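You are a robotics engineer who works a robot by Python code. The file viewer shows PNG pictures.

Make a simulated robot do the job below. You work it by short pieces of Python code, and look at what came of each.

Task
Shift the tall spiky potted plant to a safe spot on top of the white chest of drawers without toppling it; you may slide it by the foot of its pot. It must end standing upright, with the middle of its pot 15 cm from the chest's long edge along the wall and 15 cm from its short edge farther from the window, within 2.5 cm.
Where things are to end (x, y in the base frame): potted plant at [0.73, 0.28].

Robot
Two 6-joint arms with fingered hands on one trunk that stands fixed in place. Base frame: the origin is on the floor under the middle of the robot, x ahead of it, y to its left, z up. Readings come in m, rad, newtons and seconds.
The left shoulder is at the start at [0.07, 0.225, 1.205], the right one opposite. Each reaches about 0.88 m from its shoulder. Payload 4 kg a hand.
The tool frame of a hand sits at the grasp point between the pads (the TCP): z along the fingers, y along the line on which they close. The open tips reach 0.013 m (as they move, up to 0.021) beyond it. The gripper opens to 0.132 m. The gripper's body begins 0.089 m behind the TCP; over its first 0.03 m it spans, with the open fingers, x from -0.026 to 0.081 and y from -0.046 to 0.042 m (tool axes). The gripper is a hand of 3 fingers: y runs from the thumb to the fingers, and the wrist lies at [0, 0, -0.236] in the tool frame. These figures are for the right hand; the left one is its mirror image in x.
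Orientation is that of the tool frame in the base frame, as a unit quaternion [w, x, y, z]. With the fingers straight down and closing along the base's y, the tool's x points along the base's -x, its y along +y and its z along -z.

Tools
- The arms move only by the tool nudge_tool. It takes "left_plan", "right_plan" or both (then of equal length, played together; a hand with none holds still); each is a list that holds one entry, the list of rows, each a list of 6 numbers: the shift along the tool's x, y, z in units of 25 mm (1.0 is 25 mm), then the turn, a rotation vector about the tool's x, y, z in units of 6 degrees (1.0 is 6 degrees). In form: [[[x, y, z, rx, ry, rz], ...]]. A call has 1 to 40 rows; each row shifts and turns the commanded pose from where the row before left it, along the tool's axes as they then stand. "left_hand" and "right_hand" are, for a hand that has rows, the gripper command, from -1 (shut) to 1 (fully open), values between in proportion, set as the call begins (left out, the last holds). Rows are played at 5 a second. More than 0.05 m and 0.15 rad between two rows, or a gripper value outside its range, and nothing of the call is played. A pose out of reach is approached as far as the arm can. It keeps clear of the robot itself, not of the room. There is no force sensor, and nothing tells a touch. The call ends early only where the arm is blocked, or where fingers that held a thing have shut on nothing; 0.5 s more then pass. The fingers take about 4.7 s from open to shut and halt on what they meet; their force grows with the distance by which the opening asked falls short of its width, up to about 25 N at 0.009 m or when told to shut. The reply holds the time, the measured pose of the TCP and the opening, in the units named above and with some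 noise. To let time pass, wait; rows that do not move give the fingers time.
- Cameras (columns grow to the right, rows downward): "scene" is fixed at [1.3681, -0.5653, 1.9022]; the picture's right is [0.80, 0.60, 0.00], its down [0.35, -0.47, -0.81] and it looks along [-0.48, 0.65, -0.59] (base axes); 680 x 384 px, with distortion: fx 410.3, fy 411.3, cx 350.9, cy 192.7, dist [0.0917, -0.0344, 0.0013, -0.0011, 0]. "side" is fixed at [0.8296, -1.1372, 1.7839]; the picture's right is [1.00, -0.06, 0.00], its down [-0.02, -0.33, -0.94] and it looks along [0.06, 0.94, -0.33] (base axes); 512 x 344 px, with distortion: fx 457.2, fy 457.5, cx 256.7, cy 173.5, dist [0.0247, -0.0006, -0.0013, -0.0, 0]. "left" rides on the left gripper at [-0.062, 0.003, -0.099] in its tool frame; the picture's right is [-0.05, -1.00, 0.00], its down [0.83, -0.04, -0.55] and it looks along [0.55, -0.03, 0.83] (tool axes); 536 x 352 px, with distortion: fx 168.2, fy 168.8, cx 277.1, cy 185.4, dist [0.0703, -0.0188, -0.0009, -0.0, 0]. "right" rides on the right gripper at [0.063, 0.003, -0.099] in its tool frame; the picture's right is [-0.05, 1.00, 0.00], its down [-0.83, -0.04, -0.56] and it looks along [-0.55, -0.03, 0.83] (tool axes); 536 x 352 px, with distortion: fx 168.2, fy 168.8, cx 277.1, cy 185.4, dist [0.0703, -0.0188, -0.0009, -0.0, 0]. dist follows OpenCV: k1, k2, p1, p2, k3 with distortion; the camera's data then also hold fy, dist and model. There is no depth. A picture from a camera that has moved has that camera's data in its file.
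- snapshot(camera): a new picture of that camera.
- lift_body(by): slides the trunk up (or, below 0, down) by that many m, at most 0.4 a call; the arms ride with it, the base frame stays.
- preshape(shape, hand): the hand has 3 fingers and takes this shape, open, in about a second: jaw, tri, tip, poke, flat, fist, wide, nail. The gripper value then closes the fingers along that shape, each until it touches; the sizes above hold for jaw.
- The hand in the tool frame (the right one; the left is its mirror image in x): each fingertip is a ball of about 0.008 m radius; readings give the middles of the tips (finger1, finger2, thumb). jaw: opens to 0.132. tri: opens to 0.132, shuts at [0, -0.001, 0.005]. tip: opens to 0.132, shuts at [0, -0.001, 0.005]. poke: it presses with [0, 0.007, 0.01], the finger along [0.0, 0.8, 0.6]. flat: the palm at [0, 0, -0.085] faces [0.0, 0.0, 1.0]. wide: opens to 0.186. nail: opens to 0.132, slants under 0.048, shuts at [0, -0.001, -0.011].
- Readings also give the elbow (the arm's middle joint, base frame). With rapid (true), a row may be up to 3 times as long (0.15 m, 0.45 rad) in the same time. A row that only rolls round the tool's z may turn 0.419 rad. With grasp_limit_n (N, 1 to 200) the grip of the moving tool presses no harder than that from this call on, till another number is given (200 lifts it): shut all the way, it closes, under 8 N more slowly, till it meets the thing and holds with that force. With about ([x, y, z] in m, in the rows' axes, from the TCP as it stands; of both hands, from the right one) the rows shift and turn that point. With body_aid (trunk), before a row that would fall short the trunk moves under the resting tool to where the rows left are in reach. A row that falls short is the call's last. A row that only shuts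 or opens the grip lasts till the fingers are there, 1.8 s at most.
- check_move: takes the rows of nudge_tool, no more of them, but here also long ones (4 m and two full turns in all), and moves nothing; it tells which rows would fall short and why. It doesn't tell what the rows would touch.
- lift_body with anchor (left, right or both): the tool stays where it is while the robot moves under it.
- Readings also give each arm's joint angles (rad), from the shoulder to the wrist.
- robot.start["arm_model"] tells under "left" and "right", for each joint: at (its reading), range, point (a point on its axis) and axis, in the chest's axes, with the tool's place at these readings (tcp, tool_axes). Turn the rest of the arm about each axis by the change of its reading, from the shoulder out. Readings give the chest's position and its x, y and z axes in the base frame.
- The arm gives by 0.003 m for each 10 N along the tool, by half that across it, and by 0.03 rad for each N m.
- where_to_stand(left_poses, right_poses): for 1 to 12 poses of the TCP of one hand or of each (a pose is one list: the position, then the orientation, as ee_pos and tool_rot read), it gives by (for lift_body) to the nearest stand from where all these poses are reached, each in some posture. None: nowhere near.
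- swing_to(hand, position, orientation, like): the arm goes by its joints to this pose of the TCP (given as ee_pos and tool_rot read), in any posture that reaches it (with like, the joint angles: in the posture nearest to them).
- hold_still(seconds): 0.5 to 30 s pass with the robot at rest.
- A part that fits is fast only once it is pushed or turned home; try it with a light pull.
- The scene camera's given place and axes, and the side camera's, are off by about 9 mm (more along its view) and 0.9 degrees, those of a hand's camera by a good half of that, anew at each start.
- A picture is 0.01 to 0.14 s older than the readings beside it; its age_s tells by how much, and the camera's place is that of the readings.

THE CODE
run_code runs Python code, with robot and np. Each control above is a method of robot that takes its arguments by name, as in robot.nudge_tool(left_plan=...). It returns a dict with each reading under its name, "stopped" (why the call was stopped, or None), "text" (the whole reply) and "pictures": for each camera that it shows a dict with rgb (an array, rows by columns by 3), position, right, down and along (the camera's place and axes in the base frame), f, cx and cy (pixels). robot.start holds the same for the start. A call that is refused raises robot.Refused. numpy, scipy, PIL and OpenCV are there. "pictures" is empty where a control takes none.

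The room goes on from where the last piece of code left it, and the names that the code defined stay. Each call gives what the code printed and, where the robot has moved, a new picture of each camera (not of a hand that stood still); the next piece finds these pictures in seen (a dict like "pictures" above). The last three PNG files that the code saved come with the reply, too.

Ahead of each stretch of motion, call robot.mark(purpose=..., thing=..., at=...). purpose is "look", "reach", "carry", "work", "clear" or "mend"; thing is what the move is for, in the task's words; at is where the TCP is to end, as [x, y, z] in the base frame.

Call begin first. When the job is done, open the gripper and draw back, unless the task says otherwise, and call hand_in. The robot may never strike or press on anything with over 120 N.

Request:
begin()

```text
The code runs in /workdir/runs/start0.
t: 0.0
left_ee_pos: [0.5464, 0.2247, 1.3812]
left_tool_rot: [0.0, 0.0, 1.0, 0.0]
left_grip_width: 0.1319
left_shape: jaw
left_fingertips: [[-0.0122, 0.0735, 0.0043], [0.0119, 0.0739, 0.0057], [-0.0008, -0.0746, 0.0037]]
left_joint angles: [2.594, 0.0, 0.0, 0.613, 0.0, -1.979, 1.571]
left_elbow: [0.2619, 0.2227, 1.4646]
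right_ee_pos: [0.546, -0.2255, 1.2433]
right_tool_rot: [-0.001, -0.001, 1.0, 0.0]
right_grip_width: 0.132
right_shape: jaw
right_fingertips: [[0.0117, 0.0734, 0.0049], [-0.0122, 0.0743, 0.0048], [-0.0007, -0.0748, 0.0039]]
right_joint angles: [2.738, 0.0, 0.0, 1.29, 0.0, -1.447, -1.571]
right_elbow: [0.2262, -0.2272, 1.4916]
trunk travel left (down, up): [-0.738, 0.102]
chest position: [0.0021, -0.0011, 1.2044]
chest axes: [[1.0, 0.0, -0.0014], [0.0, 1.0, 0.0005], [0.0014, -0.0005, 1.0]]
at 0 s; pictures: scene, right, left, side
```

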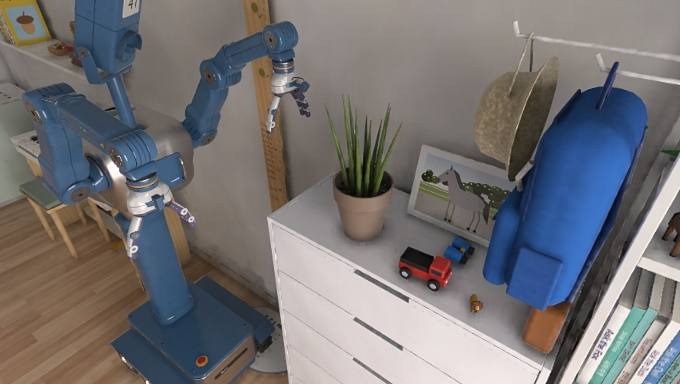

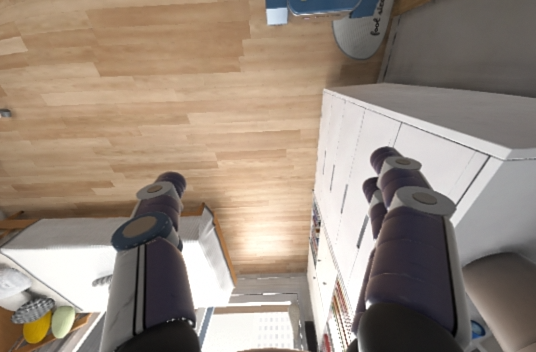

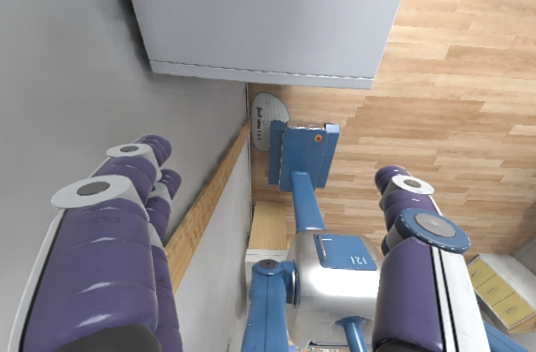

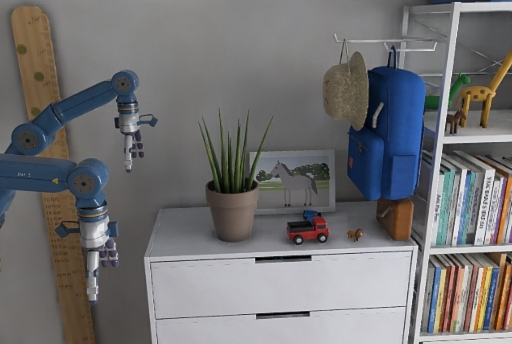

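```python
import cv2
from PIL import Image
print(robot.start.keys())
print(robot.start['arm_model'])
P=robot.start['pictures']
for k,p in P.items():
    print(k,{a:b for a,b in p.items() if a!='rgb'})
def crop(p,box,s,name):
    im=Image.fromarray(p['rgb'].astype(np.uint8)).crop(box)
    im=im.resize((im.width*s,im.height*s),Image.BICUBIC); im.save(name)
crop(P['scene'],(250,80,500,300),5,'a.png')
crop(P['side'],(130,100,370,290),5,'b.png')
```

```text
dict_keys(['stopped', 'text', 't', 'left_ee_pos', 'left_tool_rot', 'left_grip_width', 'left_shape', 'left_fingertips', 'left_joint angles', 'left_elbow', 'right_ee_pos', 'right_tool_rot', 'right_grip_width', 'right_shape', 'right_fingertips', 'right_joint angles', 'right_elbow', 'trunk travel left (down, up)', 'chest position', 'chest axes', 'pictures', 'arm_model'])
{'left': {'at': [2.59321, 0.0, 0.0, 0.61226, 0.0, -1.97885, 1.5708], 'range': [[-1.15192, 2.96706], [-0.40143, 2.56563], [0.0, 0.0], [0.03491, 2.51327], [-2.86234, 2.86234], [-2.00713, 2.00713], [-3.00197, 3.00197]], 'point': [[0.0683, 0.1556, 0.0002], [0.0683, 0.2256, 0.0002], [0.1186, 0.2257, 0.0828], [0.2617, 0.2258, 0.26], [0.3428, 0.2258, 0.3282], [0.5406, 0.2259, 0.4145], [0.5408, 0.2259, 0.3595]], 'axis': [[0.0, -1.0, 0.0005], [-0.8541, 0.0003, 0.5201], [0.0, 0.0, 0.0], [0.0, 1.0, -0.0006], [-0.9165, -0.0003, -0.4], [0.0001, -1.0, 0.0005], [-0.0034, 0.0005, 1.0]], 'slides': [False, False, False, False, False, False, False], 'tcp': [0.5414, 0.2258, 0.1782], 'tool_axes': [[-1.0, 0.0, -0.0034], [0.0, 1.0, -0.0005], [0.0034, -0.0005, -1.0]]}, 'right': {'at': [2.73825, 0.0, 0.0, 1.2891, 0.0, -1.44723, -1.5708], 'range': [[-1.15192, 2.96706], [-0.40143, 2.56563], [0.0, 0.0], [0.03491, 2.51327], [-2.86234, 2.86234], [-2.00713, 2.00713], [-3.00197, 3.00197]],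 'point': [[0.0683, -0.1544, 0.0004], [0.0683, -0.2244, 0.0004], [0.1061, -0.2243, 0.0894], [0.2221, -0.2242, 0.2855], [0.3265, -0.2242, 0.3031], [0.5408, -0.2242, 0.2772], [0.541, -0.2243, 0.2222]], 'axis': [[0.0, -1.0, 0.0005], [0.9203, -0.0002, -0.3913], [0.0, 0.0, 0.0], [0.0, 1.0, -0.0005], [0.9928, -0.0001, -0.12], [0.0, -1.0, 0.0006], [0.0033, -0.0006, -1.0]], 'slides': [False, False, False, False, False, False, False], 'tcp': [0.5416, -0.2244, 0.0408], 'tool_axes': [[-1.0, 0.0, -0.0033], [0.0, 1.0, -0.0006], [0.0033, -0.0006, -1.0]]}}
scene {'position': array([ 1.3681, -0.5653,  1.9022]), 'right': array([0.8028, 0.5963, 0.    ]), 'down': array([ 0.3505, -0.4719, -0.809 ]), 'along': array([-0.4824,  0.6494, -0.5878]), 'f': 410.3, 'cx': 350.9, 'cy': 192.7, 'fy': 411.3, 'dist': array([ 0.0917, -0.0344,  0.0013, -0.0011,  0.    ]), 'model': 'radial', 'age_s': 0.038}
right {'position': array([ 0.4823, -0.2229,  1.3412]), 'right': array([0.0529, 0.9986, 0.0016]), 'down': array([ 0.8305, -0.0449,  0.5552]), 'along': array([ 0.5545, -0.028 , -0.8317]), 'f': 168.2, 'cx': 277.1, 'cy': 185.4, 'fy': 168.8, 'dist': array([ 0.0703, -0.0188, -0.0009, -0.    ,  0.    ]), 'model': 'radial', 'age_s': 0.042}
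left {'position': array([0.6101, 0.2274, 1.4809]), 'right': array([ 5.120e-02, -9.987e-01,  7.000e-04]), 'down': array([-0.831 , -0.0422,  0.5547]), 'along': array([-0.5539, -0.029 , -0.8321]), 'f': 168.2, 'cx': 277.1, 'cy': 185.4, 'fy': 168.8, 'dist': array([ 0.0703, -0.0188, -0.0009, -0.    ,  0.    ]), 'model': 'radial', 'age_s': 0.032}
side {'position': array([ 0.8296, -1.1372,  1.7839]), 'right': array([ 0.9979, -0.0641,  0.    ]), 'down': array([-0.021 , -0.3265, -0.945 ]), 'along': array([ 0.0606,  0.943 , -0.3272]), 'f': 457.2, 'cx': 256.7, 'cy': 173.5, 'fy': 457.5, 'dist': array([ 0.0247, -0.0006, -0.0013, -0.    ,  0.    ]), 'model': 'radial', 'age_s': 0.052}
at 0 s; pictures: a.png, b.png
```

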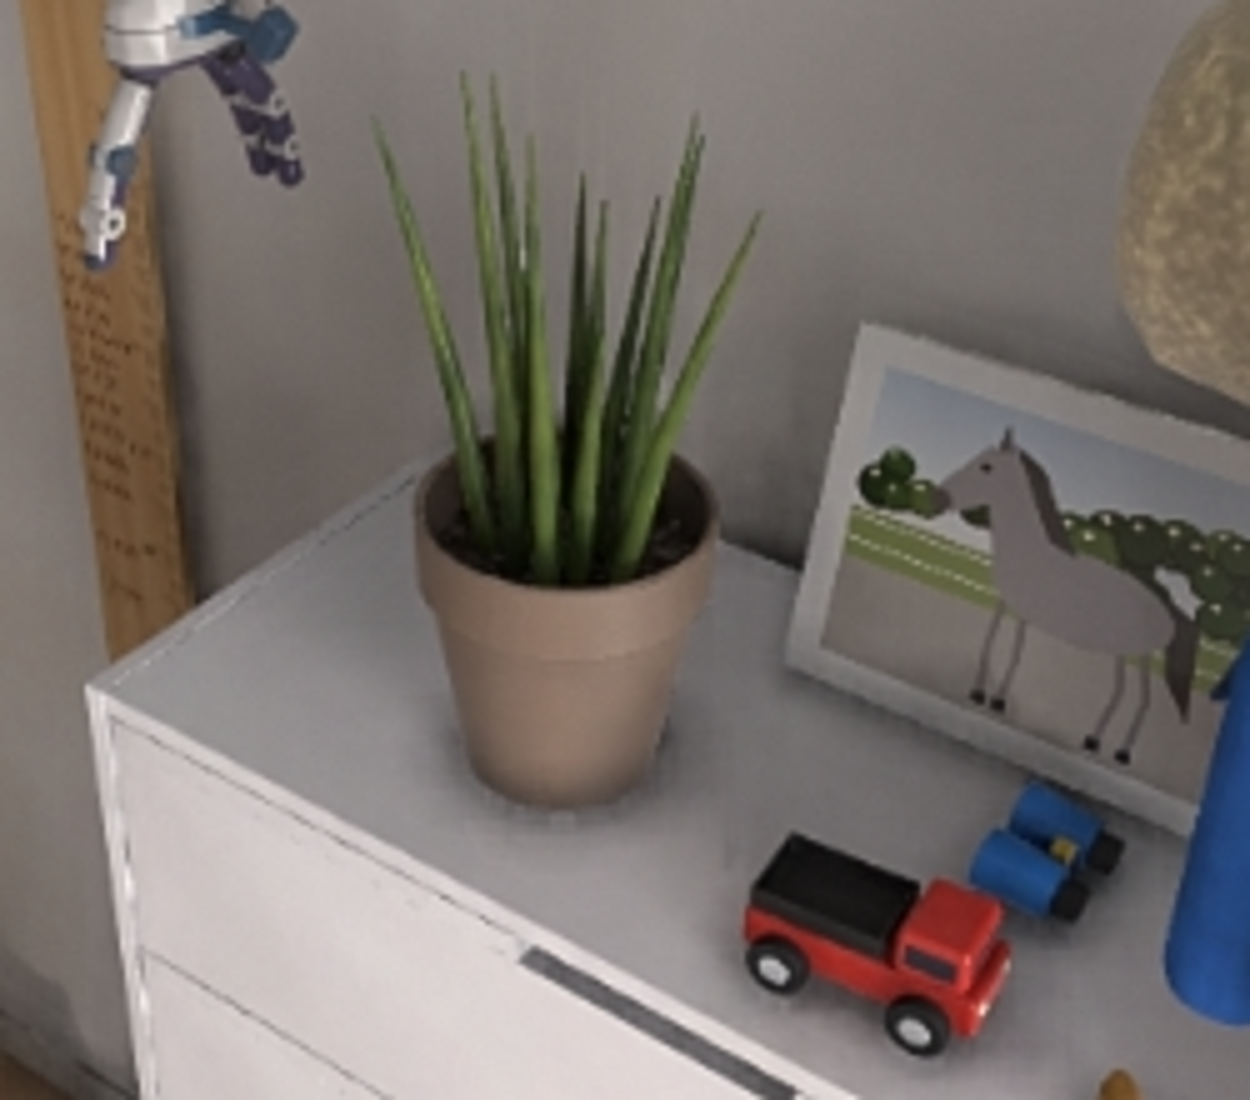

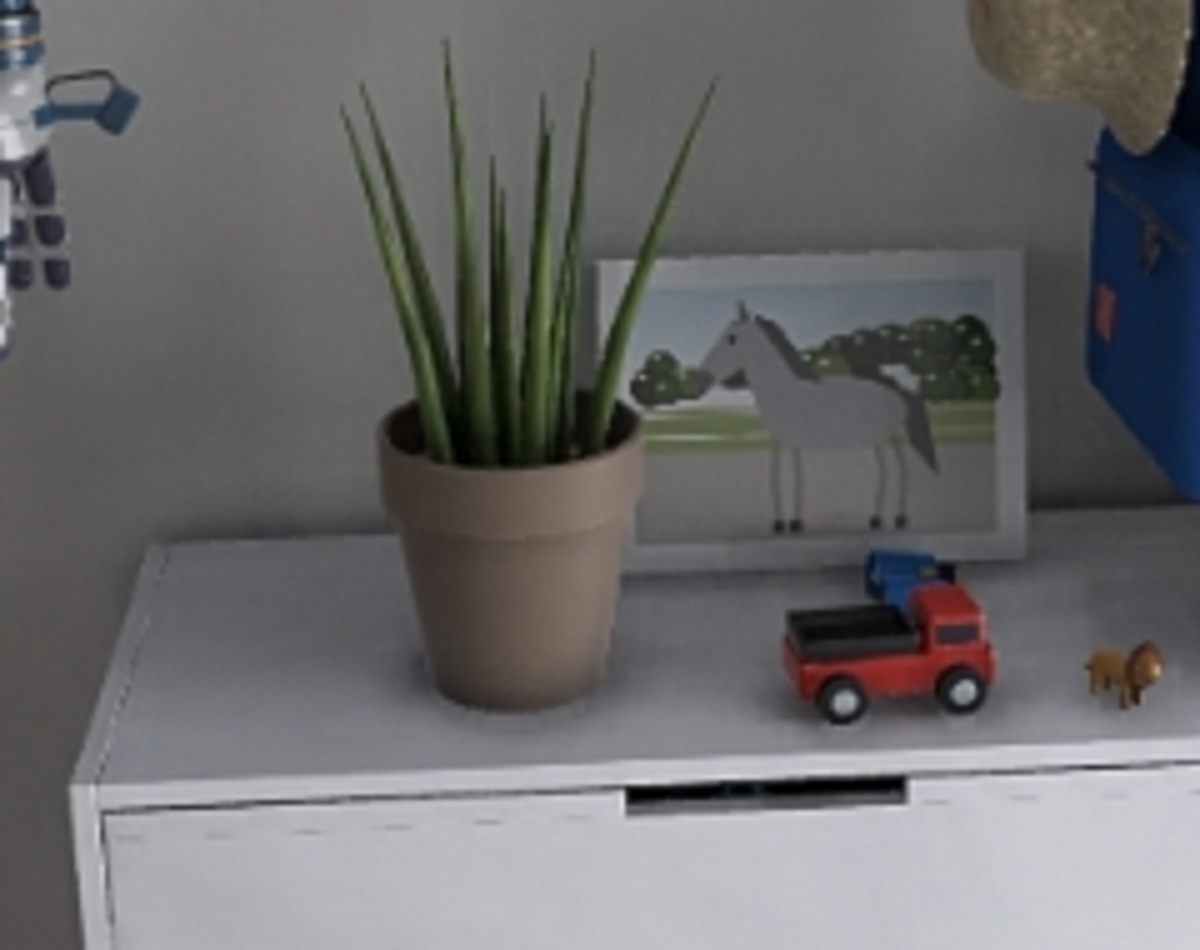

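```python
def K(p): return np.array([[p['f'],0,p['cx']],[0,p.get('fy',p['f']),p['cy']],[0,0,1]])
def ray(p,uv):
    n=cv2.undistortPoints(np.array([[uv]],float),K(p),np.array(p['dist'],float))[0,0]
    d=n[0]*p['right']+n[1]*p['down']+p['along']
    return np.array(p['position']),d/np.linalg.norm(d)
def proj(p,X):
    X=np.atleast_2d(X)-p['position']
    c=np.stack([X@p['right'],X@p['down'],X@p['along']],1)
    return cv2.projectPoints(c,np.zeros(3),np.zeros(3),K(p),np.array(p['dist'],float))[0][:,0]
def tri(*obs):
    A=np.zeros((3,3));b=np.zeros(3);R=[ray(p,uv) for p,uv in obs]
    for o,d in R:
        M=np.eye(3)-np.outer(d,d);A+=M;b+=M@o
    X=np.linalg.solve(A,b)
    return X,[np.linalg.norm(np.cross(X-o,d)) for o,d in R]
def onz(p,uv,z):
    o,d=ray(p,uv);return o+d*(z-o[2])/d[2]
sc=lambda u,v:(250+u/5-.5,80+v/5-.5)
sd=lambda u,v:(130+u/5-.5,100+v/5-.5)
S,D=P['scene'],P['side']
np.set_printoptions(precision=4,suppress=True)
print('FL corner',tri((S,sc(88,688)),(D,sd(70,785))))
print('FL corner3',tri((S,sc(88,688)),(D,sd(70,785)),(P['left'],(370,89)),(P['right'],(509,149))))
print('FL corner hands',tri((P['left'],(370,89)),(P['right'],(509,149))))
print('BL',tri((D,sd(148,546)),(P['left'],(152,72))))
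print('frame TL',tri((S,sc(863,323)),(D,sd(597,260))))
print('handle L',tri((S,sc(528,948)),(D,sd(626,789))))
print('wheel',tri((S,sc(775,968)),(D,sd(843,701))),tri((S,sc(915,1030)),(D,sd(964,692))))
print('leaf',tri((S,sc(762,210)),(D,sd(717,76))))
crop(P['left'],(110,0,430,160),4,'a.png')
crop(P['right'],(376,60,536,352),4,'b.png')
```

```text
FL corner (array([0.5795, 0.0653, 1.1104]), [np.float64(0.007667285831439117), np.float64(0.007667285831439223)])
FL corner3 (array([0.5858, 0.0589, 1.1214]), [np.float64(0.010881426516230237), np.float64(0.008423705818375725), np.float64(0.002935582604157047), np.float64(0.009230041307181922)])
FL corner hands (array([0.5868, 0.0621, 1.1302]), [np.float64(0.002217214926087655), np.float64(0.002217214926087669)])
BL (array([0.5798, 0.4481, 1.1051]), [np.float64(0.011870918501574878), np.float64(0.011870918501574866)])
frame TL (array([0.9058, 0.3981, 1.3245]), [np.float64(0.009551589312668363), np.float64(0.009551589312667879)])
handle L (array([0.9079, 0.0688, 1.0916]), [np.float64(0.010430483749162313), np.float64(0.010430483749162344)])
wheel (array([1.0407, 0.0988, 1.1326]), [np.float64(0.008108450230955428), np.float64(0.008108450230955504)]) (array([1.1161, 0.1034, 1.1342]), [np.float64(0.007967650634192757), np.float64(0.007967650634192804)])
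leaf (array([0.964 , 0.1634, 1.5042]), [np.float64(0.007951125521232493), np.float64(0.00795112552123224)])
at 0 s; pictures: a.png, b.png
```

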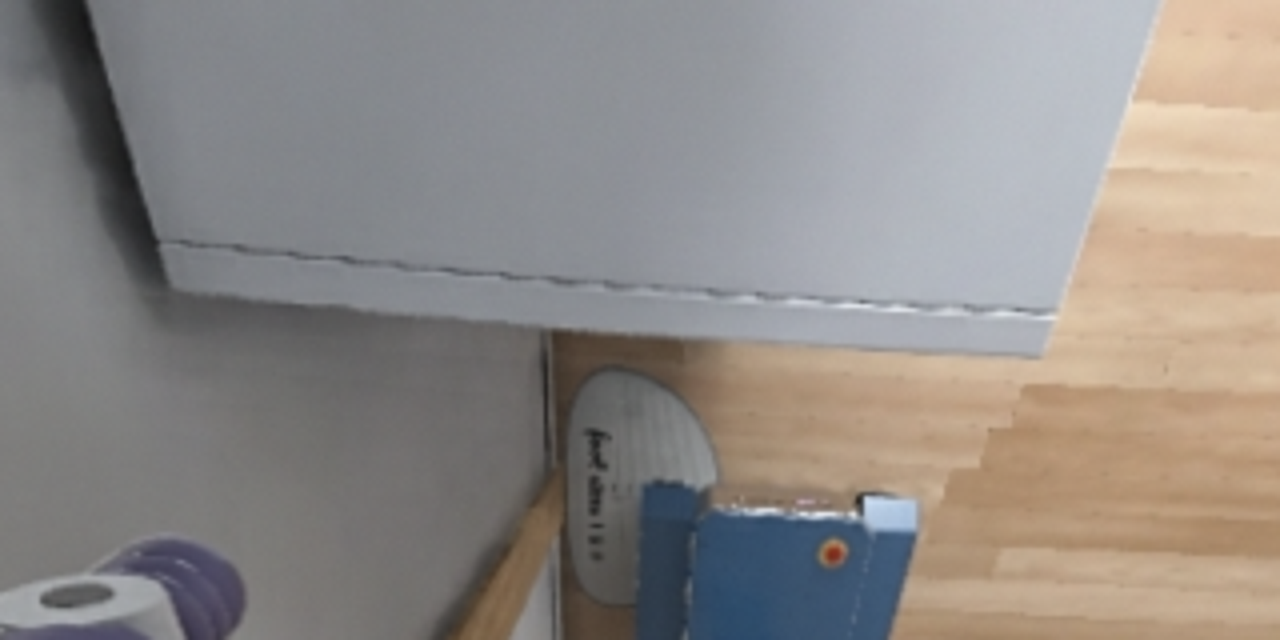

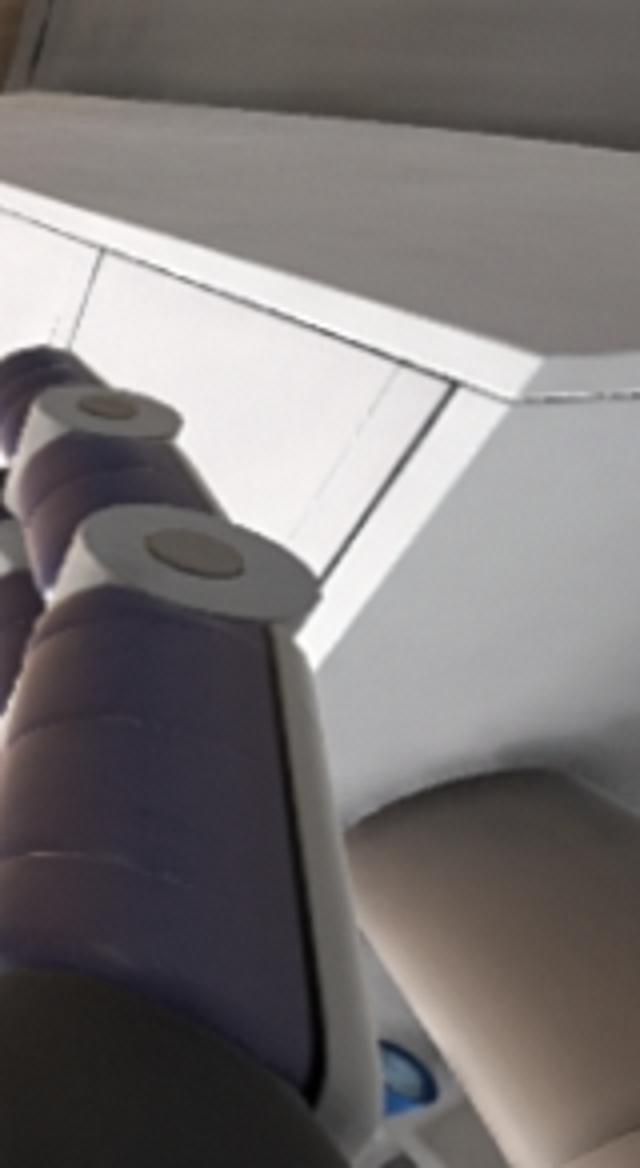

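```python
def avg(cam,n=5):
    ps=[robot.snapshot(camera=cam)['pictures'][cam] for _ in range(n)]
    p=dict(ps[0]);p['rgb']=np.mean([q['rgb'] for q in ps],0)
    for k in ['position','right','down','along']: p[k]=np.mean([q[k] for q in ps],0)
    return p
A={c:avg(c) for c in ['scene','side','left','right']}
def multi(items,name):
    ims=[]
    for p,box,s in items:
        im=Image.fromarray(np.clip(255*(p['rgb']/255.)**0.7,0,255).astype(np.uint8)).crop(box)
        ims.append(im.resize((im.width*s,im.height*s),Image.BICUBIC))
    W=Image.new('RGB',(sum(i.width for i in ims),max(i.height for i in ims)));x=0
    for i in ims: W.paste(i,(x,0));x+=i.width
    W.save(name)
multi([(A['scene'],(250,70,330,150),8),(A['scene'],(120,190,200,270),8)],'a.png')
multi([(A['side'],(100,110,180,190),8),(A['side'],(60,230,140,310),8)],'b.png')
multi([(A['scene'],(250,150,600,384),4)],'c.png')
```

```text
at 0 s; pictures: a.png, b.png, c.png
```

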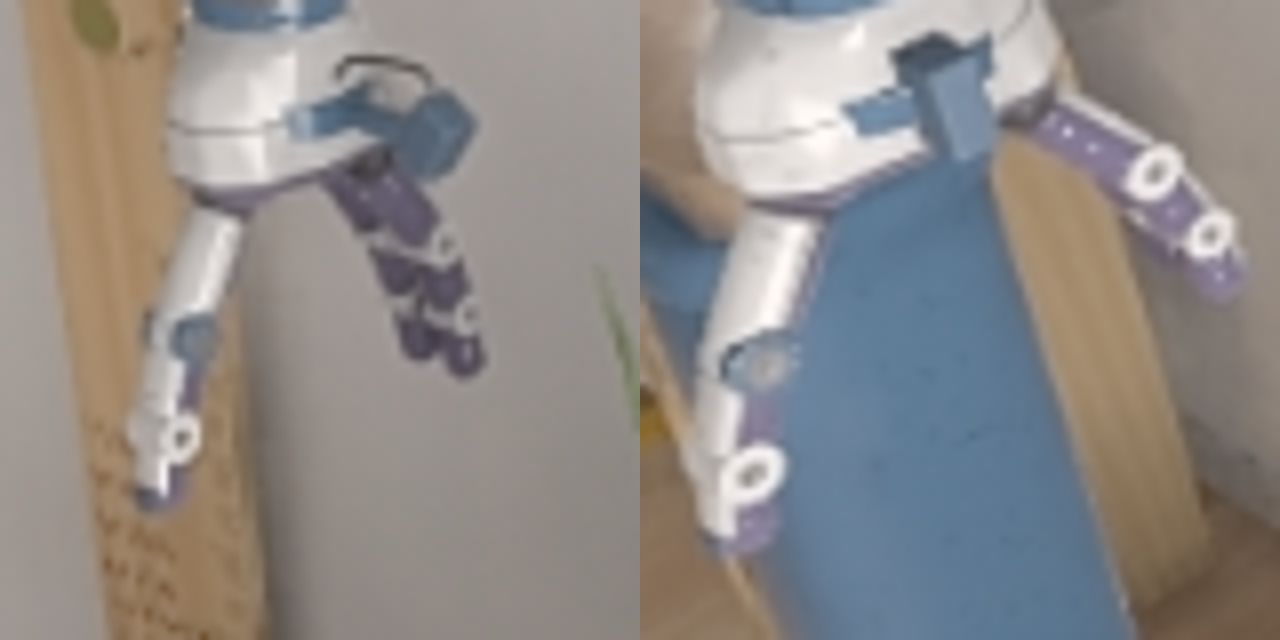

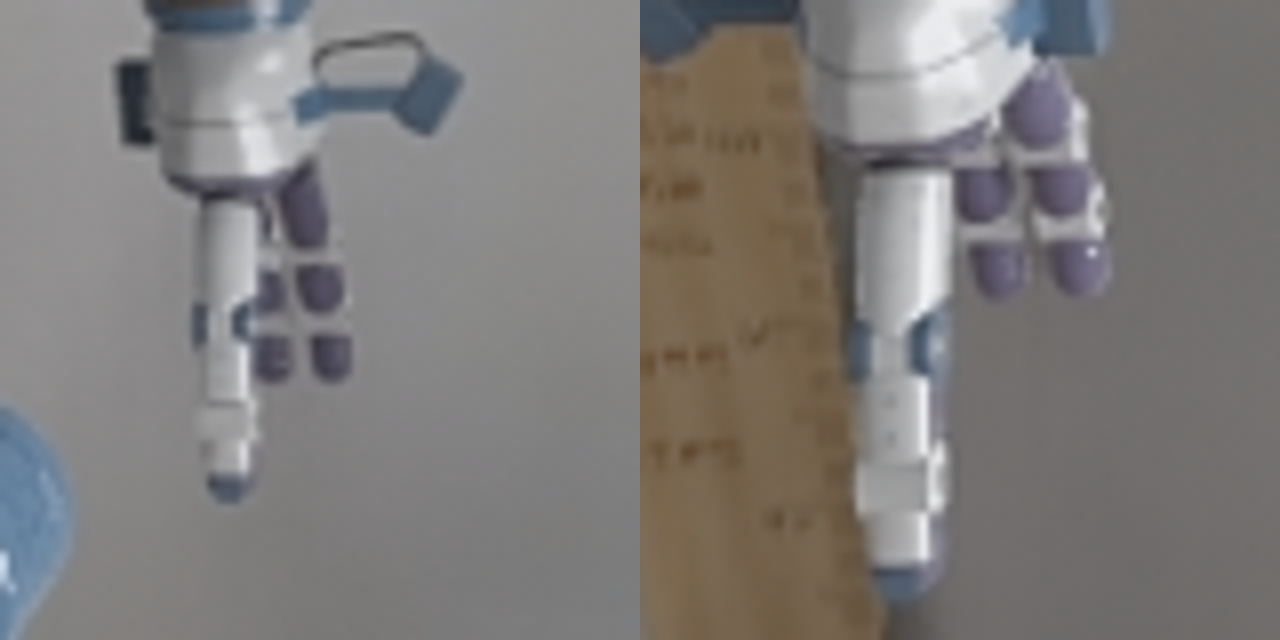

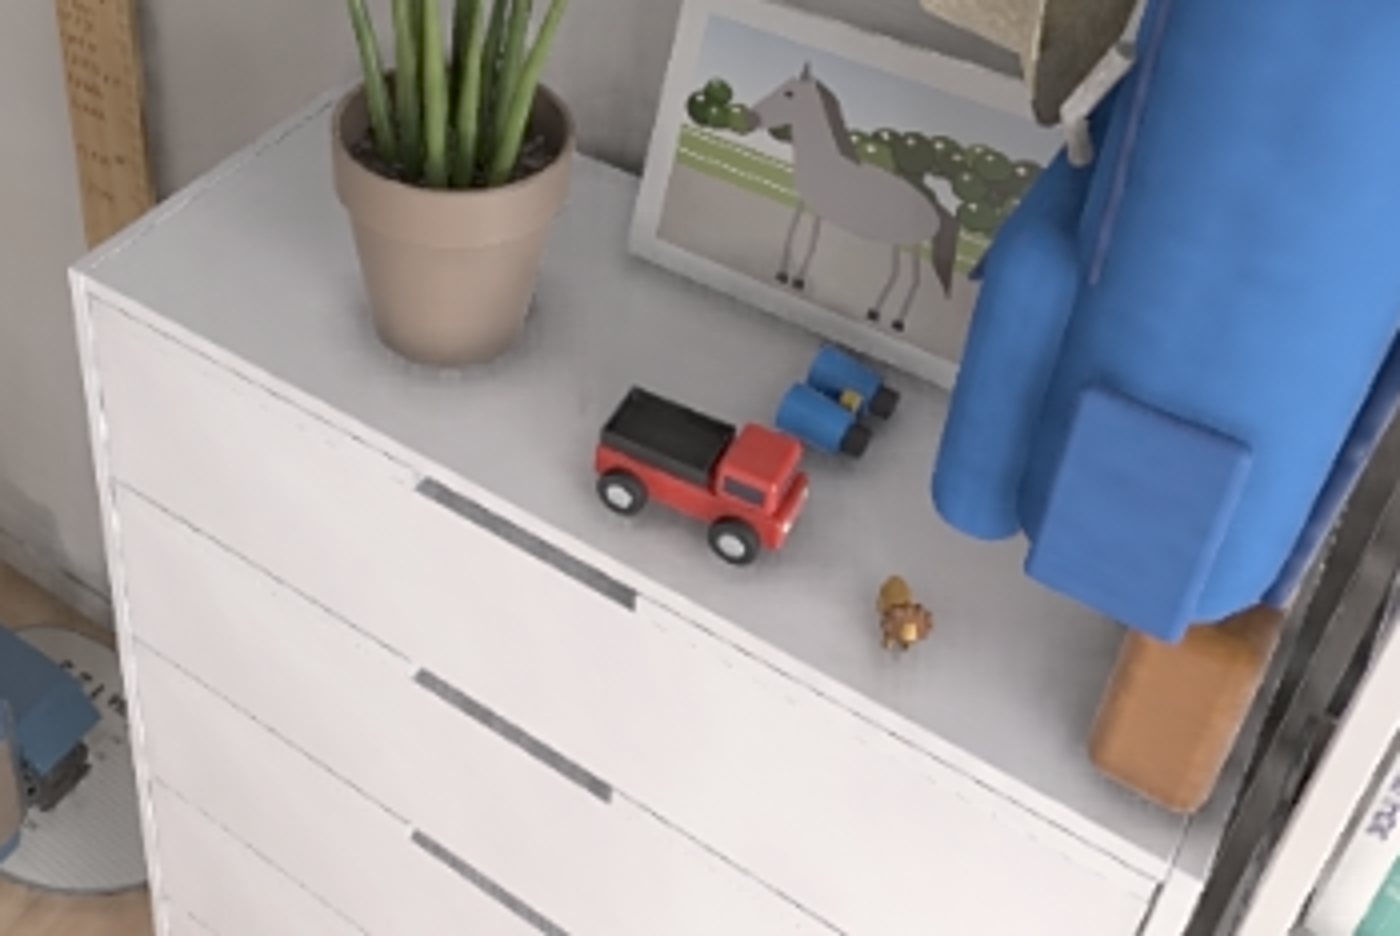

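```python
from scipy.spatial.transform import Rotation as Rot
from scipy.optimize import least_squares
def Rq(q): return Rot.from_quat([q[1],q[2],q[3],q[0]]).as_matrix()
def qR(R):
    q=Rot.from_matrix(R).as_quat();return [float(q[3]),float(q[0]),float(q[1]),float(q[2])]
def tips(r,h): return np.array(r[h+'_ee_pos'])+np.array(r[h+'_fingertips'])@Rq(r[h+'_tool_rot']).T
st=robot.start
TL,TR=tips(st,'left'),tips(st,'right');print(TL,TR)
f=lambda x0,y0,s:(lambda u,v:(x0+u/s-.5,y0+v/s-.5))
a1,a2,b1,b2,c1=f(250,70,8),f(120-80,190,8),f(100,110,8),f(60-80,230,8),f(250,150,4)
l1,r1=f(110,0,4),f(376,60,4)
known=[('scene',TL[0],a1(464,357)),('scene',TL[1],a1(420,341)),('scene',TL[2],a1(160,490)),
('scene',TR[1],a2(1222,276)),('scene',TR[2],a2(745,528)),
('side',TL[0],b1(332,363)),('side',TL[1],b1(273,363)),('side',TL[2],b1(231,480)),
('side',TR[1],b2(1082,270)),('side',TR[0],b2(999,273)),('side',TR[2],b2(910,570))]
for c,X,uv in known: print(c,proj(A[c],X)-uv)
def corr(p,e):
    q=dict(p);R=Rot.from_rotvec(e[3:]).as_matrix();q['position']=p['position']+e[:3]
    for k in ['right','down','along']: q[k]=R@p[k]
    return q
multi([(A['side'],(130,180,430,344),4)],'a.png')
multi([(A['right'],(290,60,536,200),5)],'b.png')
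```

```text
[[0.5586 0.2982 1.3769]
 [0.5345 0.2986 1.3755]
 [0.5472 0.1501 1.3775]] [[ 0.5341 -0.1521  1.2384]
 [ 0.558  -0.1512  1.2385]
 [ 0.5468 -0.3003  1.2394]]
scene [[-0.7801 -8.7143]]
scene [[-1.0526 -8.3151]]
scene [[-0.711  -9.1117]]
scene [[-1.2747 -8.336 ]]
scene [[-1.9968 -8.3647]]
side [[ 2.8067 -5.8341]]
side [[ 2.6074 -5.3245]]
side [[ 2.8245 -6.4981]]
side [[ 1.6367 -6.1384]]
side [[ 1.6499 -5.9511]]
side [[ 1.2195 -7.8422]]
at 0 s; pictures: a.png, b.png
```

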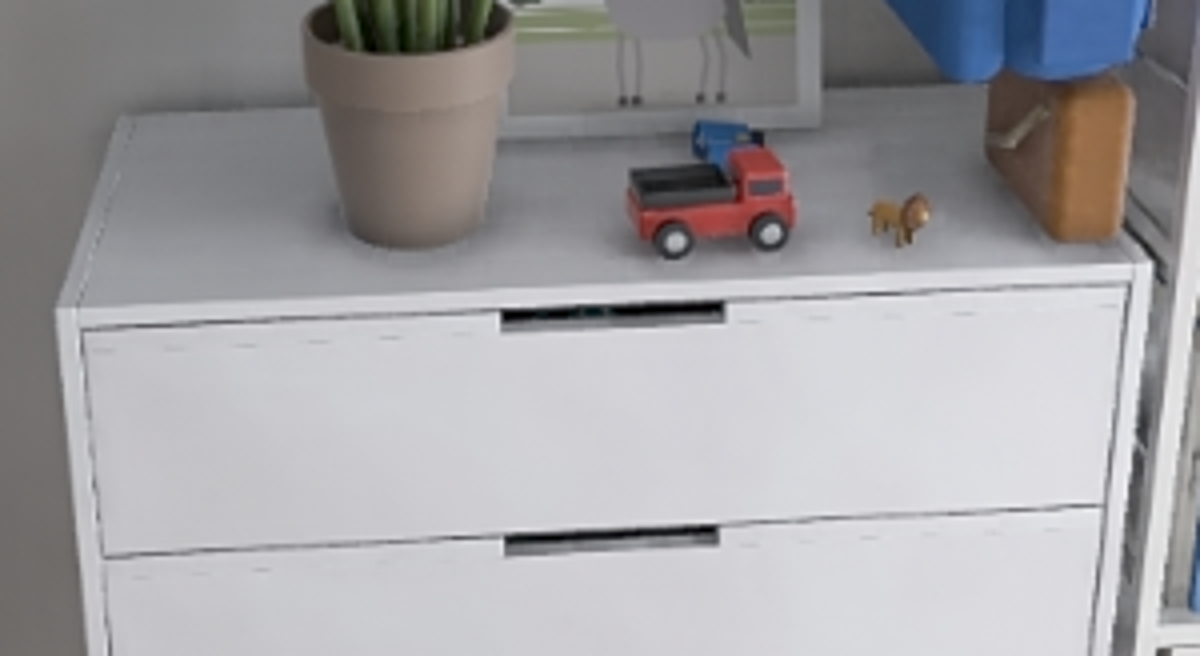

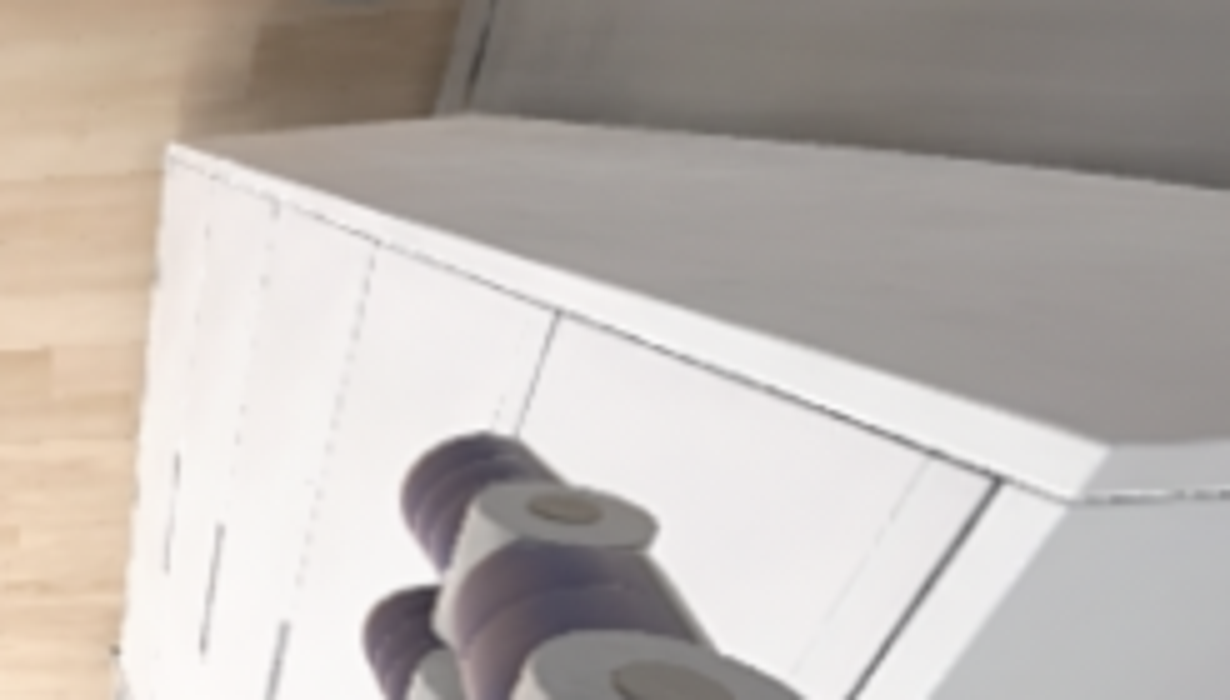

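```python
d1=f(130,180,4);r2=f(290,60,5)
cams=['scene','side','left','right']
free=[(sc(863,323),sd(597,260)),(sc(775,968),sd(843,701)),(sc(915,1030),sd(964,692)),(sc(762,210),sd(717,76)),(sc(1008,428),sd(741,301)),(sc(1122,757),sd(901,521)),(sc(977,696),sd(778,526))]
F0=np.array([tri((S,a),(D,b))[0] for a,b in free])
def res(v,show=False):
    C={c:corr(A[c],v[6*i:6*i+6]) for i,c in enumerate(cams)}
    x0,y0,L,W,H,yaw,zd,hx0,hx1,hz=v[24:34]
    Rz=Rot.from_rotvec([0,0,yaw]).as_matrix()
    ch=lambda a,b,z:np.array([x0,y0,0])+Rz@[a,b,z]
    o=list(known)
    o+=[('scene',ch(0,0,H),c1(69,270)),('side',ch(0,0,H),d1(56,308)),('left',ch(0,0,H),l1(1043,357)),('right',ch(0,0,H),r2(1112,446)),
     ('side',ch(0,W,H),d1(119,117)),('left',ch(0,W,H),l1(171,290)),
     ('side',ch(L,0,H),d1(1153,263)),('scene',ch(L,0,H),c1(1203,884)),
     ('right',ch(0,0,0),r2(169,142)),('right',ch(0,W,0),r2(472,112)),
     ('scene',ch(.018,0,zd),c1(113,481)),('side',ch(.018,0,zd),d1(104,557)),('right',ch(.018,0,zd),r2(560,312)),('side',ch(L-.018,0,zd),d1(1104,505)),
     ('scene',ch(hx0,0,hz),c1(425,476)),('side',ch(hx0,0,hz),d1(500,311)),('scene',ch(hx1,0,hz),c1(637,593)),('side',ch(hx1,0,hz),d1(725,301)),
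     ('scene',ch(hx0,0,zd),c1(420,668)),('side',ch(hx0,0,zd),d1(504,536)),('scene',ch(hx1,0,zd),c1(612,787)),('side',ch(hx1,0,zd),d1(719,525))]
    Fp=v[34:].reshape(-1,3)
    for X,(a,b) in zip(Fp,free): o+=[('scene',X,a),('side',X,b)]
    r=[(proj(C[c],X)[0]-uv)/0.6 for c,X,uv in o]
    if show:
        for (c,X,uv),e in zip(o,r): print(c,X,e*.6)
    ex=[]
    for c,uv,ax,val in [('left',l1(1161,2),1,0),('left',l1(90,2),1,W),('right',r1(315,668),1,0),('scene',c1(330,93),0,0)]:
        X=Rz.T@(onz(C[c],uv,H)-[x0,y0,0]);ex.append((X[ax]-val)/0.002)
    pr=[v[6*i:6*i+6]/(np.array([.007]*3+[.012]*3)*(1 if i<2 else .55)) for i in range(4)]
    return np.concatenate(r+pr+[ex])
v0=np.r_[np.zeros(24),.58,.06,.8,.37,1.12,0,.92,.32,.48,1.1,F0.ravel()]
so=least_squares(res,v0,loss='soft_l1');v=so.x
res(v,True);print(v[:24].reshape(4,6),v[24:34])
print(np.sqrt(np.diag(np.linalg.inv(so.jac.T@so.jac)))[24:34])
E={c:v[6*i:6*i+6] for i,c in enumerate(cams)}
C={c:corr(A[c],E[c]) for c in cams};H=v[28]
```

```text
scene [0.5586 0.2982 1.3769] [-0.0262  0.0577]
scene [0.5345 0.2986 1.3755] [-0.2508  0.4431]
scene [0.5472 0.1501 1.3775] [ 0.4586 -0.3201]
scene [ 0.558  -0.1512  1.2385] [ 0.2117 -0.0211]
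scene [ 0.5468 -0.3003  1.2394] [-0.1205  0.1365]
side [0.5586 0.2982 1.3769] [-0.1297 -0.4008]
side [0.5345 0.2986 1.3755] [-0.3203  0.2136]
side [0.5472 0.1501 1.3775] [ 0.0431 -0.7582]
side [ 0.558  -0.1512  1.2385] [-0.0281  0.0556]
side [ 0.5341 -0.1521  1.2384] [-0.0159  0.4038]
side [ 0.5468 -0.3003  1.2394] [-0.0594 -1.0626]
scene [0.5807 0.0668 1.1311] [0.286  0.0472]
side [0.5807 0.0668 1.1311] [-0.2348  1.106 ]
left [0.5807 0.0668 1.1311] [-0.0562 -0.0626]
right [0.5807 0.0668 1.1311] [-0.1128 -0.0851]
side [0.5814 0.4401 1.1311] [ 0.5574 -1.2531]
left [0.5814 0.4401 1.1311] [0.1557 0.1107]
side [1.3998 0.0652 1.1311] [-0.2704  0.0222]
scene [1.3998 0.0652 1.1311] [ 0.3418 -0.0052]
right [0.5807 0.0668 0.    ] [-0.1533 -1.3663]
right [0.5814 0.4401 0.    ] [-2.6333 -0.0406]
scene [0.5987 0.0667 0.918 ] [ 0.4061 -0.0165]
side [0.5987 0.0667 0.918 ] [-0.0277  0.4037]
right [0.5987 0.0667 0.918 ] [1.1911 0.497 ]
side [1.3818 0.0652 0.918 ] [-0.265   0.0853]
scene [0.9098 0.0661 1.1143] [-1.3014 -0.3596]
side [0.9098 0.0661 1.1143] [1.4644 0.1881]
scene [1.0747 0.0658 1.1143] [-0.4197 -0.1407]
side [1.0747 0.0658 1.1143] [0.0547 0.1867]
scene [0.9098 0.0661 0.918 ] [-0.495  -0.2218]
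side [0.9098 0.0661 0.918 ] [1.2345 0.0506]
scene [1.0747 0.0658 0.918 ] [0.2515 0.4604]
side [1.0747 0.0658 0.918 ] [-0.0429  0.0065]
scene [0.9116 0.3884 1.349 ] [-0.0418 -0.1872]
side [0.9116 0.3884 1.349 ] [0.1158 0.2042]
scene [1.041  0.0999 1.1495] [0.0098 0.0399]
side [1.041  0.0999 1.1495] [-0.0337 -0.0377]
scene [1.1162 0.1051 1.1498] [0.0397 0.1681]
side [1.1162 0.1051 1.1498] [-0.1535 -0.162 ]
scene [0.9699 0.1535 1.5249] [0.0033 0.0145]
side [0.9699 0.1535 1.5249] [-0.0094 -0.0176]
scene [1.0108 0.3775 1.3198] [-0.0007 -0.0032]
side [1.0108 0.3775 1.3198] [0.0022 0.0035]
scene [1.1205 0.3392 1.1653] [0.0064 0.0272]
side [1.1205 0.3392 1.1653] [-0.0229 -0.0277]
scene [1.0329 0.3404 1.165 ] [0.0249 0.1062]
side [1.0329 0.3404 1.165 ] [-0.0817 -0.1059]
[[-0.001  -0.0034  0.0117  0.0112  0.0064 -0.0009]
 [ 0.0017 -0.0023  0.0057  0.0058  0.0113 -0.0092]
 [-0.0087  0.0035 -0.0001  0.0042  0.0033  0.0066]
 [ 0.0003  0.0099  0.0045 -0.021   0.009   0.0013]] [ 0.5807  0.0668  0.8191  0.3733  1.1311 -0.0019  0.918   0.3291  0.494
  1.1143]
[0.0018 0.0023 0.003  0.0047 0.0023 0.0041 0.0028 0.0024 0.0021 0.0023]
at 0 s; pictures: none, as the robot has not moved
```

```python
multi([(A['scene'],(320,155,410,255),10)],'a.png')
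multi([(A['side'],(190,165,275,255),11)],'b.png')
multi([(A['right'],(440,235,536,352),8)],'c.png')
```

```text
at 0 s; pictures: a.png, b.png, c.png
```

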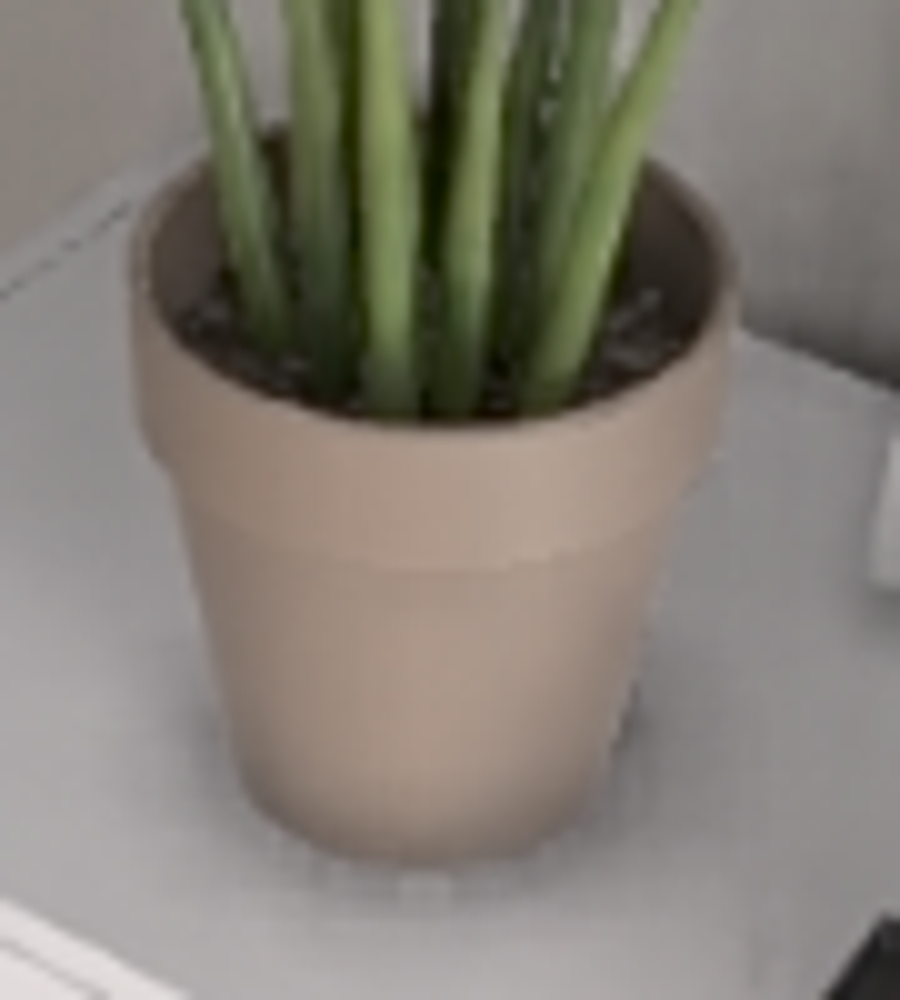

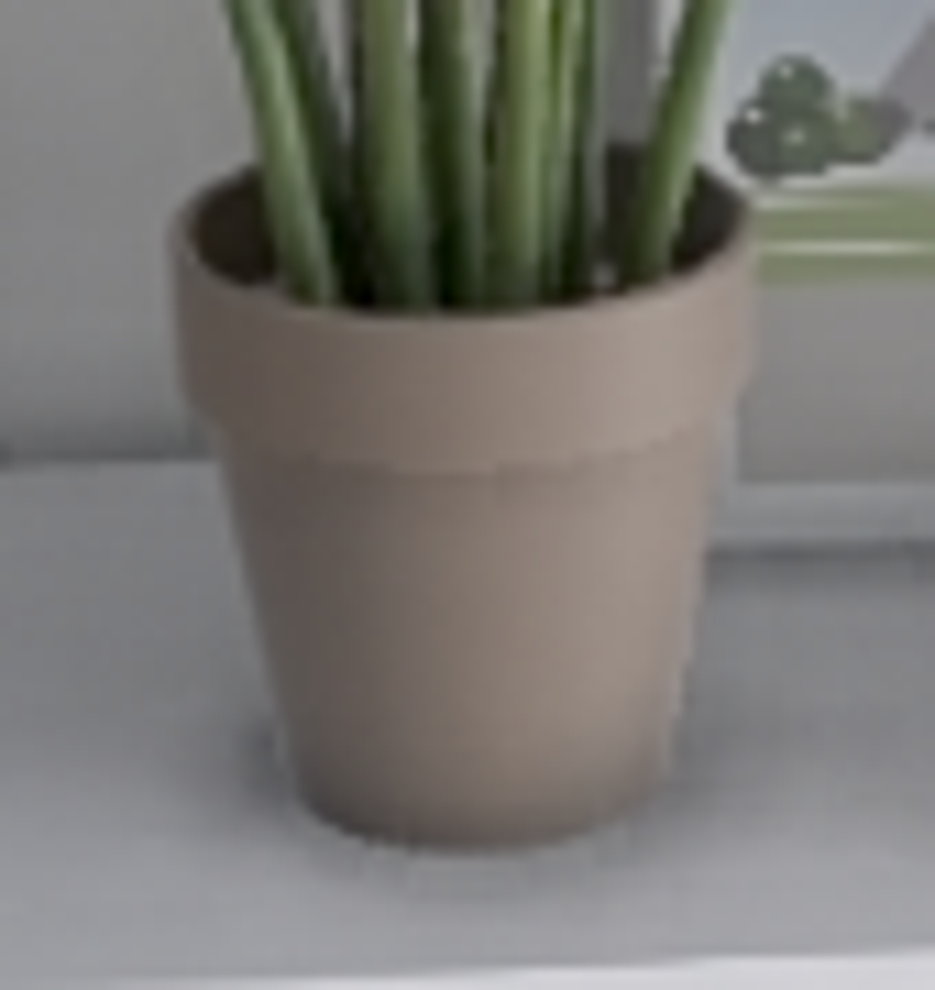

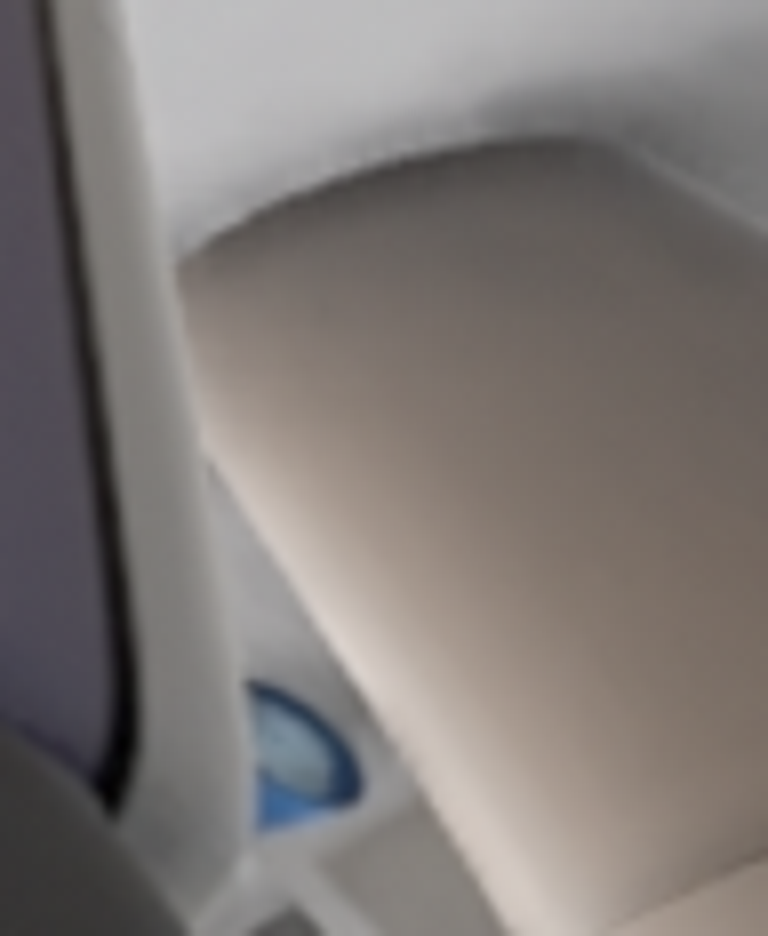

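```python
g1,g2,g3=f(320,155,10),f(190,165,11),f(440,235,8)
base=[('scene',g1(*u)) for u in [(262,812),(330,853),(420,868),(510,857),(580,812)]]+[('side',g2(*u)) for u in [(320,818),(400,845),(480,852),(560,843),(640,808)]]+[('right',g3(*u)) for u in [(190,258),(300,192),(420,152),(540,136)]]
rim=[('scene',g1(*u)) for u in [(130,265),(160,185),(738,275),(700,185),(430,438),(280,408),(600,412)]]+[('side',g2(*u)) for u in [(168,238),(760,225),(460,325),(215,180)]]
col=[('scene',g1(*u)) for u in [(440,572),(540,560),(330,556)]]+[('side',g2(*u)) for u in [(460,472),(650,442),(330,458)]]
sil=[('scene',g1(*u)) for u in [(180,510),(207,640),(232,750),(668,530),(640,640),(614,740)]]+[('side',g2(*u)) for u in [(222,460),(256,610),(290,760),(716,460),(697,600),(669,750)]]+[('right',g3(*u)) for u in [(210,465),(370,710),(505,925),(660,175),(760,228)]]
def silr(p,uv,x,y,rb,k):
    o,d=ray(p,uv);t=np.linspace(0.02,2,4000);X=o+t[:,None]*d
    return np.min(np.hypot(X[:,0]-x,X[:,1]-y)-rb-k*(X[:,2]-H))
def pres(w):
    x,y,rb,k,rt,h,hc=w;r=[]
    for L_,z,R_ in [(base,H,rb),(rim,H+h,rt),(col,H+hc,rt-.002)]:
        r+=[np.linalg.norm(onz(C[c],uv,z)[:2]-[x,y])-R_ for c,uv in L_]
    r+=[silr(C[c],uv,x,y,rb,k) for c,uv in sil]
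    return np.array(r)*1000
so=least_squares(pres,[.85,.16,.055,.13,.078,.15,.11],diff_step=1e-4);print(so.x,so.fun.round(1))
pot=so.x
for n,u in [('frame BL',c1(630,253)),('truck rear wheel',c1(620,515))]: print(n,onz(C['scene'],u,H))
print('truck',tri((C['scene'],c1(603,432)),(C['side'],d1(637,195))),tri((C['scene'],c1(635,388)),(C['side'],d1(629,170))))
ls=[(376,118),(464,72),(492,75),(531,135),(583,173),(604,200),(657,198),(696,113),(703,135),(762,210)]
ld=[(342,105),(362,83),(446,38),(493,156),(502,187),(543,92),(552,122),(593,48),(717,76)]
for a in ls:
    for b in ld:
        X,e=tri((C['scene'],sc(*a)),(C['side'],sd(*b)))
        if e[0]<.003: print(a,b,X,round(e[0],4))
```

```text
[0.8441 0.1922 0.0556 0.1462 0.0822 0.1711 0.1281] [-0.3 -1.3 -2.4 -1.6 -2.2 -2.9 -4.2 -2.8 -1.1 -0.2  3.   6.   7.1  5.9
 -0.5  0.9 -0.3  1.1  0.1 -1.8 -0.4 -1.   3.2 -0.2 -2.5  1.8  1.2  0.1
  0.2  1.5 -3.4  0.7  0.7 -0.  -0.8 -0.9 -1.2 -1.5 -2.2 -3.   1.9  2.2
  0.3  0.9  0.4 -0.3 -0.9  0.9]
frame BL [0.9114 0.3388 1.1311]
truck rear wheel [1.042  0.1008 1.1311]
truck (array([1.0159, 0.116 , 1.1792]), [np.float64(0.0022441102917431944), np.float64(0.002244110291743152)]) (array([1.0145, 0.1592, 1.1816]), [np.float64(0.0005343614065578458), np.float64(0.0005343614065576151)])
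(376, 118) (342, 105) [0.7554 0.1505 1.5139] 0.0004
(464, 72) (362, 83) [0.7632 0.2115 1.5165] 0.0024
(464, 72) (446, 38) [0.8155 0.1433 1.5529] 0.0005
(492, 75) (362, 83) [0.7629 0.2345 1.5098] 0.0002
(492, 75) (446, 38) [0.8161 0.1632 1.5474] 0.0016
(583, 173) (543, 92) [0.8708 0.16   1.515 ] 0.002
(604, 200) (493, 156) [0.8401 0.2257 1.4651] 0.0008
(604, 200) (552, 122) [0.8752 0.1723 1.4962] 0.0002
(657, 198) (493, 156) [0.8415 0.2724 1.4517] 0.0017
(657, 198) (552, 122) [0.8776 0.2141 1.4847] 0.0025
(696, 113) (593, 48) [0.9015 0.2077 1.533 ] 0.0006
(703, 135) (543, 92) [0.8728 0.2634 1.4955] 0.0004
(762, 210) (502, 187) [0.8473 0.376  1.406 ] 0.0009
(762, 210) (717, 76) [0.9699 0.1535 1.5249] 0.0001
at 0 s; pictures: none, as the robot has not moved
```

```python
def rect(p,y,xr,zr,s=3000):
    xs=np.arange(xr[0],xr[1],1/s);zs=np.arange(zr[1],zr[0],-1/s)
    X,Z=np.meshgrid(xs,zs);uv=proj(p,np.stack([X.ravel(),np.full(X.size,y),Z.ravel()],1)).astype(np.float32)
    im=cv2.remap(np.clip(255*(p['rgb']/255.)**0.7,0,255).astype(np.uint8),uv[:,0].reshape(X.shape),uv[:,1].reshape(X.shape),cv2.INTER_CUBIC)
    return im
ims=[]
for h in ['left','right']:
    p0=np.array(st[h+'_ee_pos'])
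    im=rect(C['side'],p0[1],(p0[0]-.1,p0[0]+.1),(p0[2]-.04,p0[2]+.3))[:1020,:600].copy()
    for i in range(0,600,60): cv2.line(im,(i,0),(i,1020),(255,255,0) if i!=300 else (255,0,0),1)
    for i in range(0,1020,60): cv2.line(im,(0,i),(600,i),(255,255,0),1);cv2.putText(im,'%.2f'%(.3-i/3000),(2,i-2),0,.5,(255,0,0))
    ims.append(im)
Image.fromarray(np.hstack(ims)).save('a.png')
M=st['arm_model']['left']
def fk(q,r=st):
    R=np.eye(3);t=np.zeros(3);pts=[]
    for i in range(7):
        a=np.array(M['axis'][i]);pt=np.array(M['point'][i]);pts.append(R@pt+t)
        if np.linalg.norm(a)<.5: continue
        Ri=Rot.from_rotvec(a/np.linalg.norm(a)*(q[i]-M['at'][i])).as_matrix()
        t=R@(pt-Ri@pt)+t;R=R@Ri
    cp=np.array(r['chest position']);CA=np.array(r['chest axes']).T
    return cp+CA@(R@M['tcp']+t),CA@R@np.array(M['tool_axes']).T,cp+np.array(pts)@CA.T
def ik(p,R,q0):
    idx=[0,1,3,4,5,6]
    def e(x):
        q=np.zeros(7);q[idx]=x;a,B,_=fk(q);return np.r_[a-p,.3*Rot.from_matrix(B@R.T).as_rotvec(),1e-4*(x-np.array(q0)[idx])]
    s=least_squares(e,np.array(q0)[idx]);q=np.zeros(7);q[idx]=s.x;return q,np.linalg.norm(s.fun[:6])
def ori(pitch,yaw=0): return Rot.from_euler('z',yaw,degrees=True).as_matrix()@Rot.from_euler('y',90+pitch,degrees=True).as_matrix()
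print(fk(st['left_joint angles'])[:2])
for p in [(.72,.195,1.19),(.845,.192,1.175),(.73,.283,1.175),(.6,.283,1.2)]:
    q,e=ik(np.array(p),ori(7),[2.3,0,0,1.5,0,.6,1.57]);print(p,q,e,fk(q)[2][3])
```

```text
(array([0.5435, 0.2246, 1.3821]), array([[-1.    , -0.0002,  0.0019],
       [-0.0002,  1.    , -0.    ],
       [-0.0019, -0.    , -1.    ]]))
(0.72, 0.195, 1.19) [ 2.5583 -0.1224  0.      1.9195  0.0753  0.8084  1.6286] 3.064492278790378e-08 [0.2718 0.1852 1.4552]
(0.845, 0.192, 1.175) [ 2.2288 -0.0762  0.      1.3277  0.104   0.5486  1.5358] 3.338135080179997e-08 [0.3432 0.2    1.3775]
(0.73, 0.283, 1.175) [ 2.5055  0.2279  0.      1.867  -0.1546  0.8051  1.4792] 3.3085359202489036e-08 [0.2812 0.2974 1.4395]
(0.6, 0.283, 1.2) [ 2.8598  0.5066  0.      2.3514 -0.0967  0.9228  1.1282] 1.2432376966982908e-07 [0.1777 0.381  1.4671]
at 0 s; pictures: a.png
```

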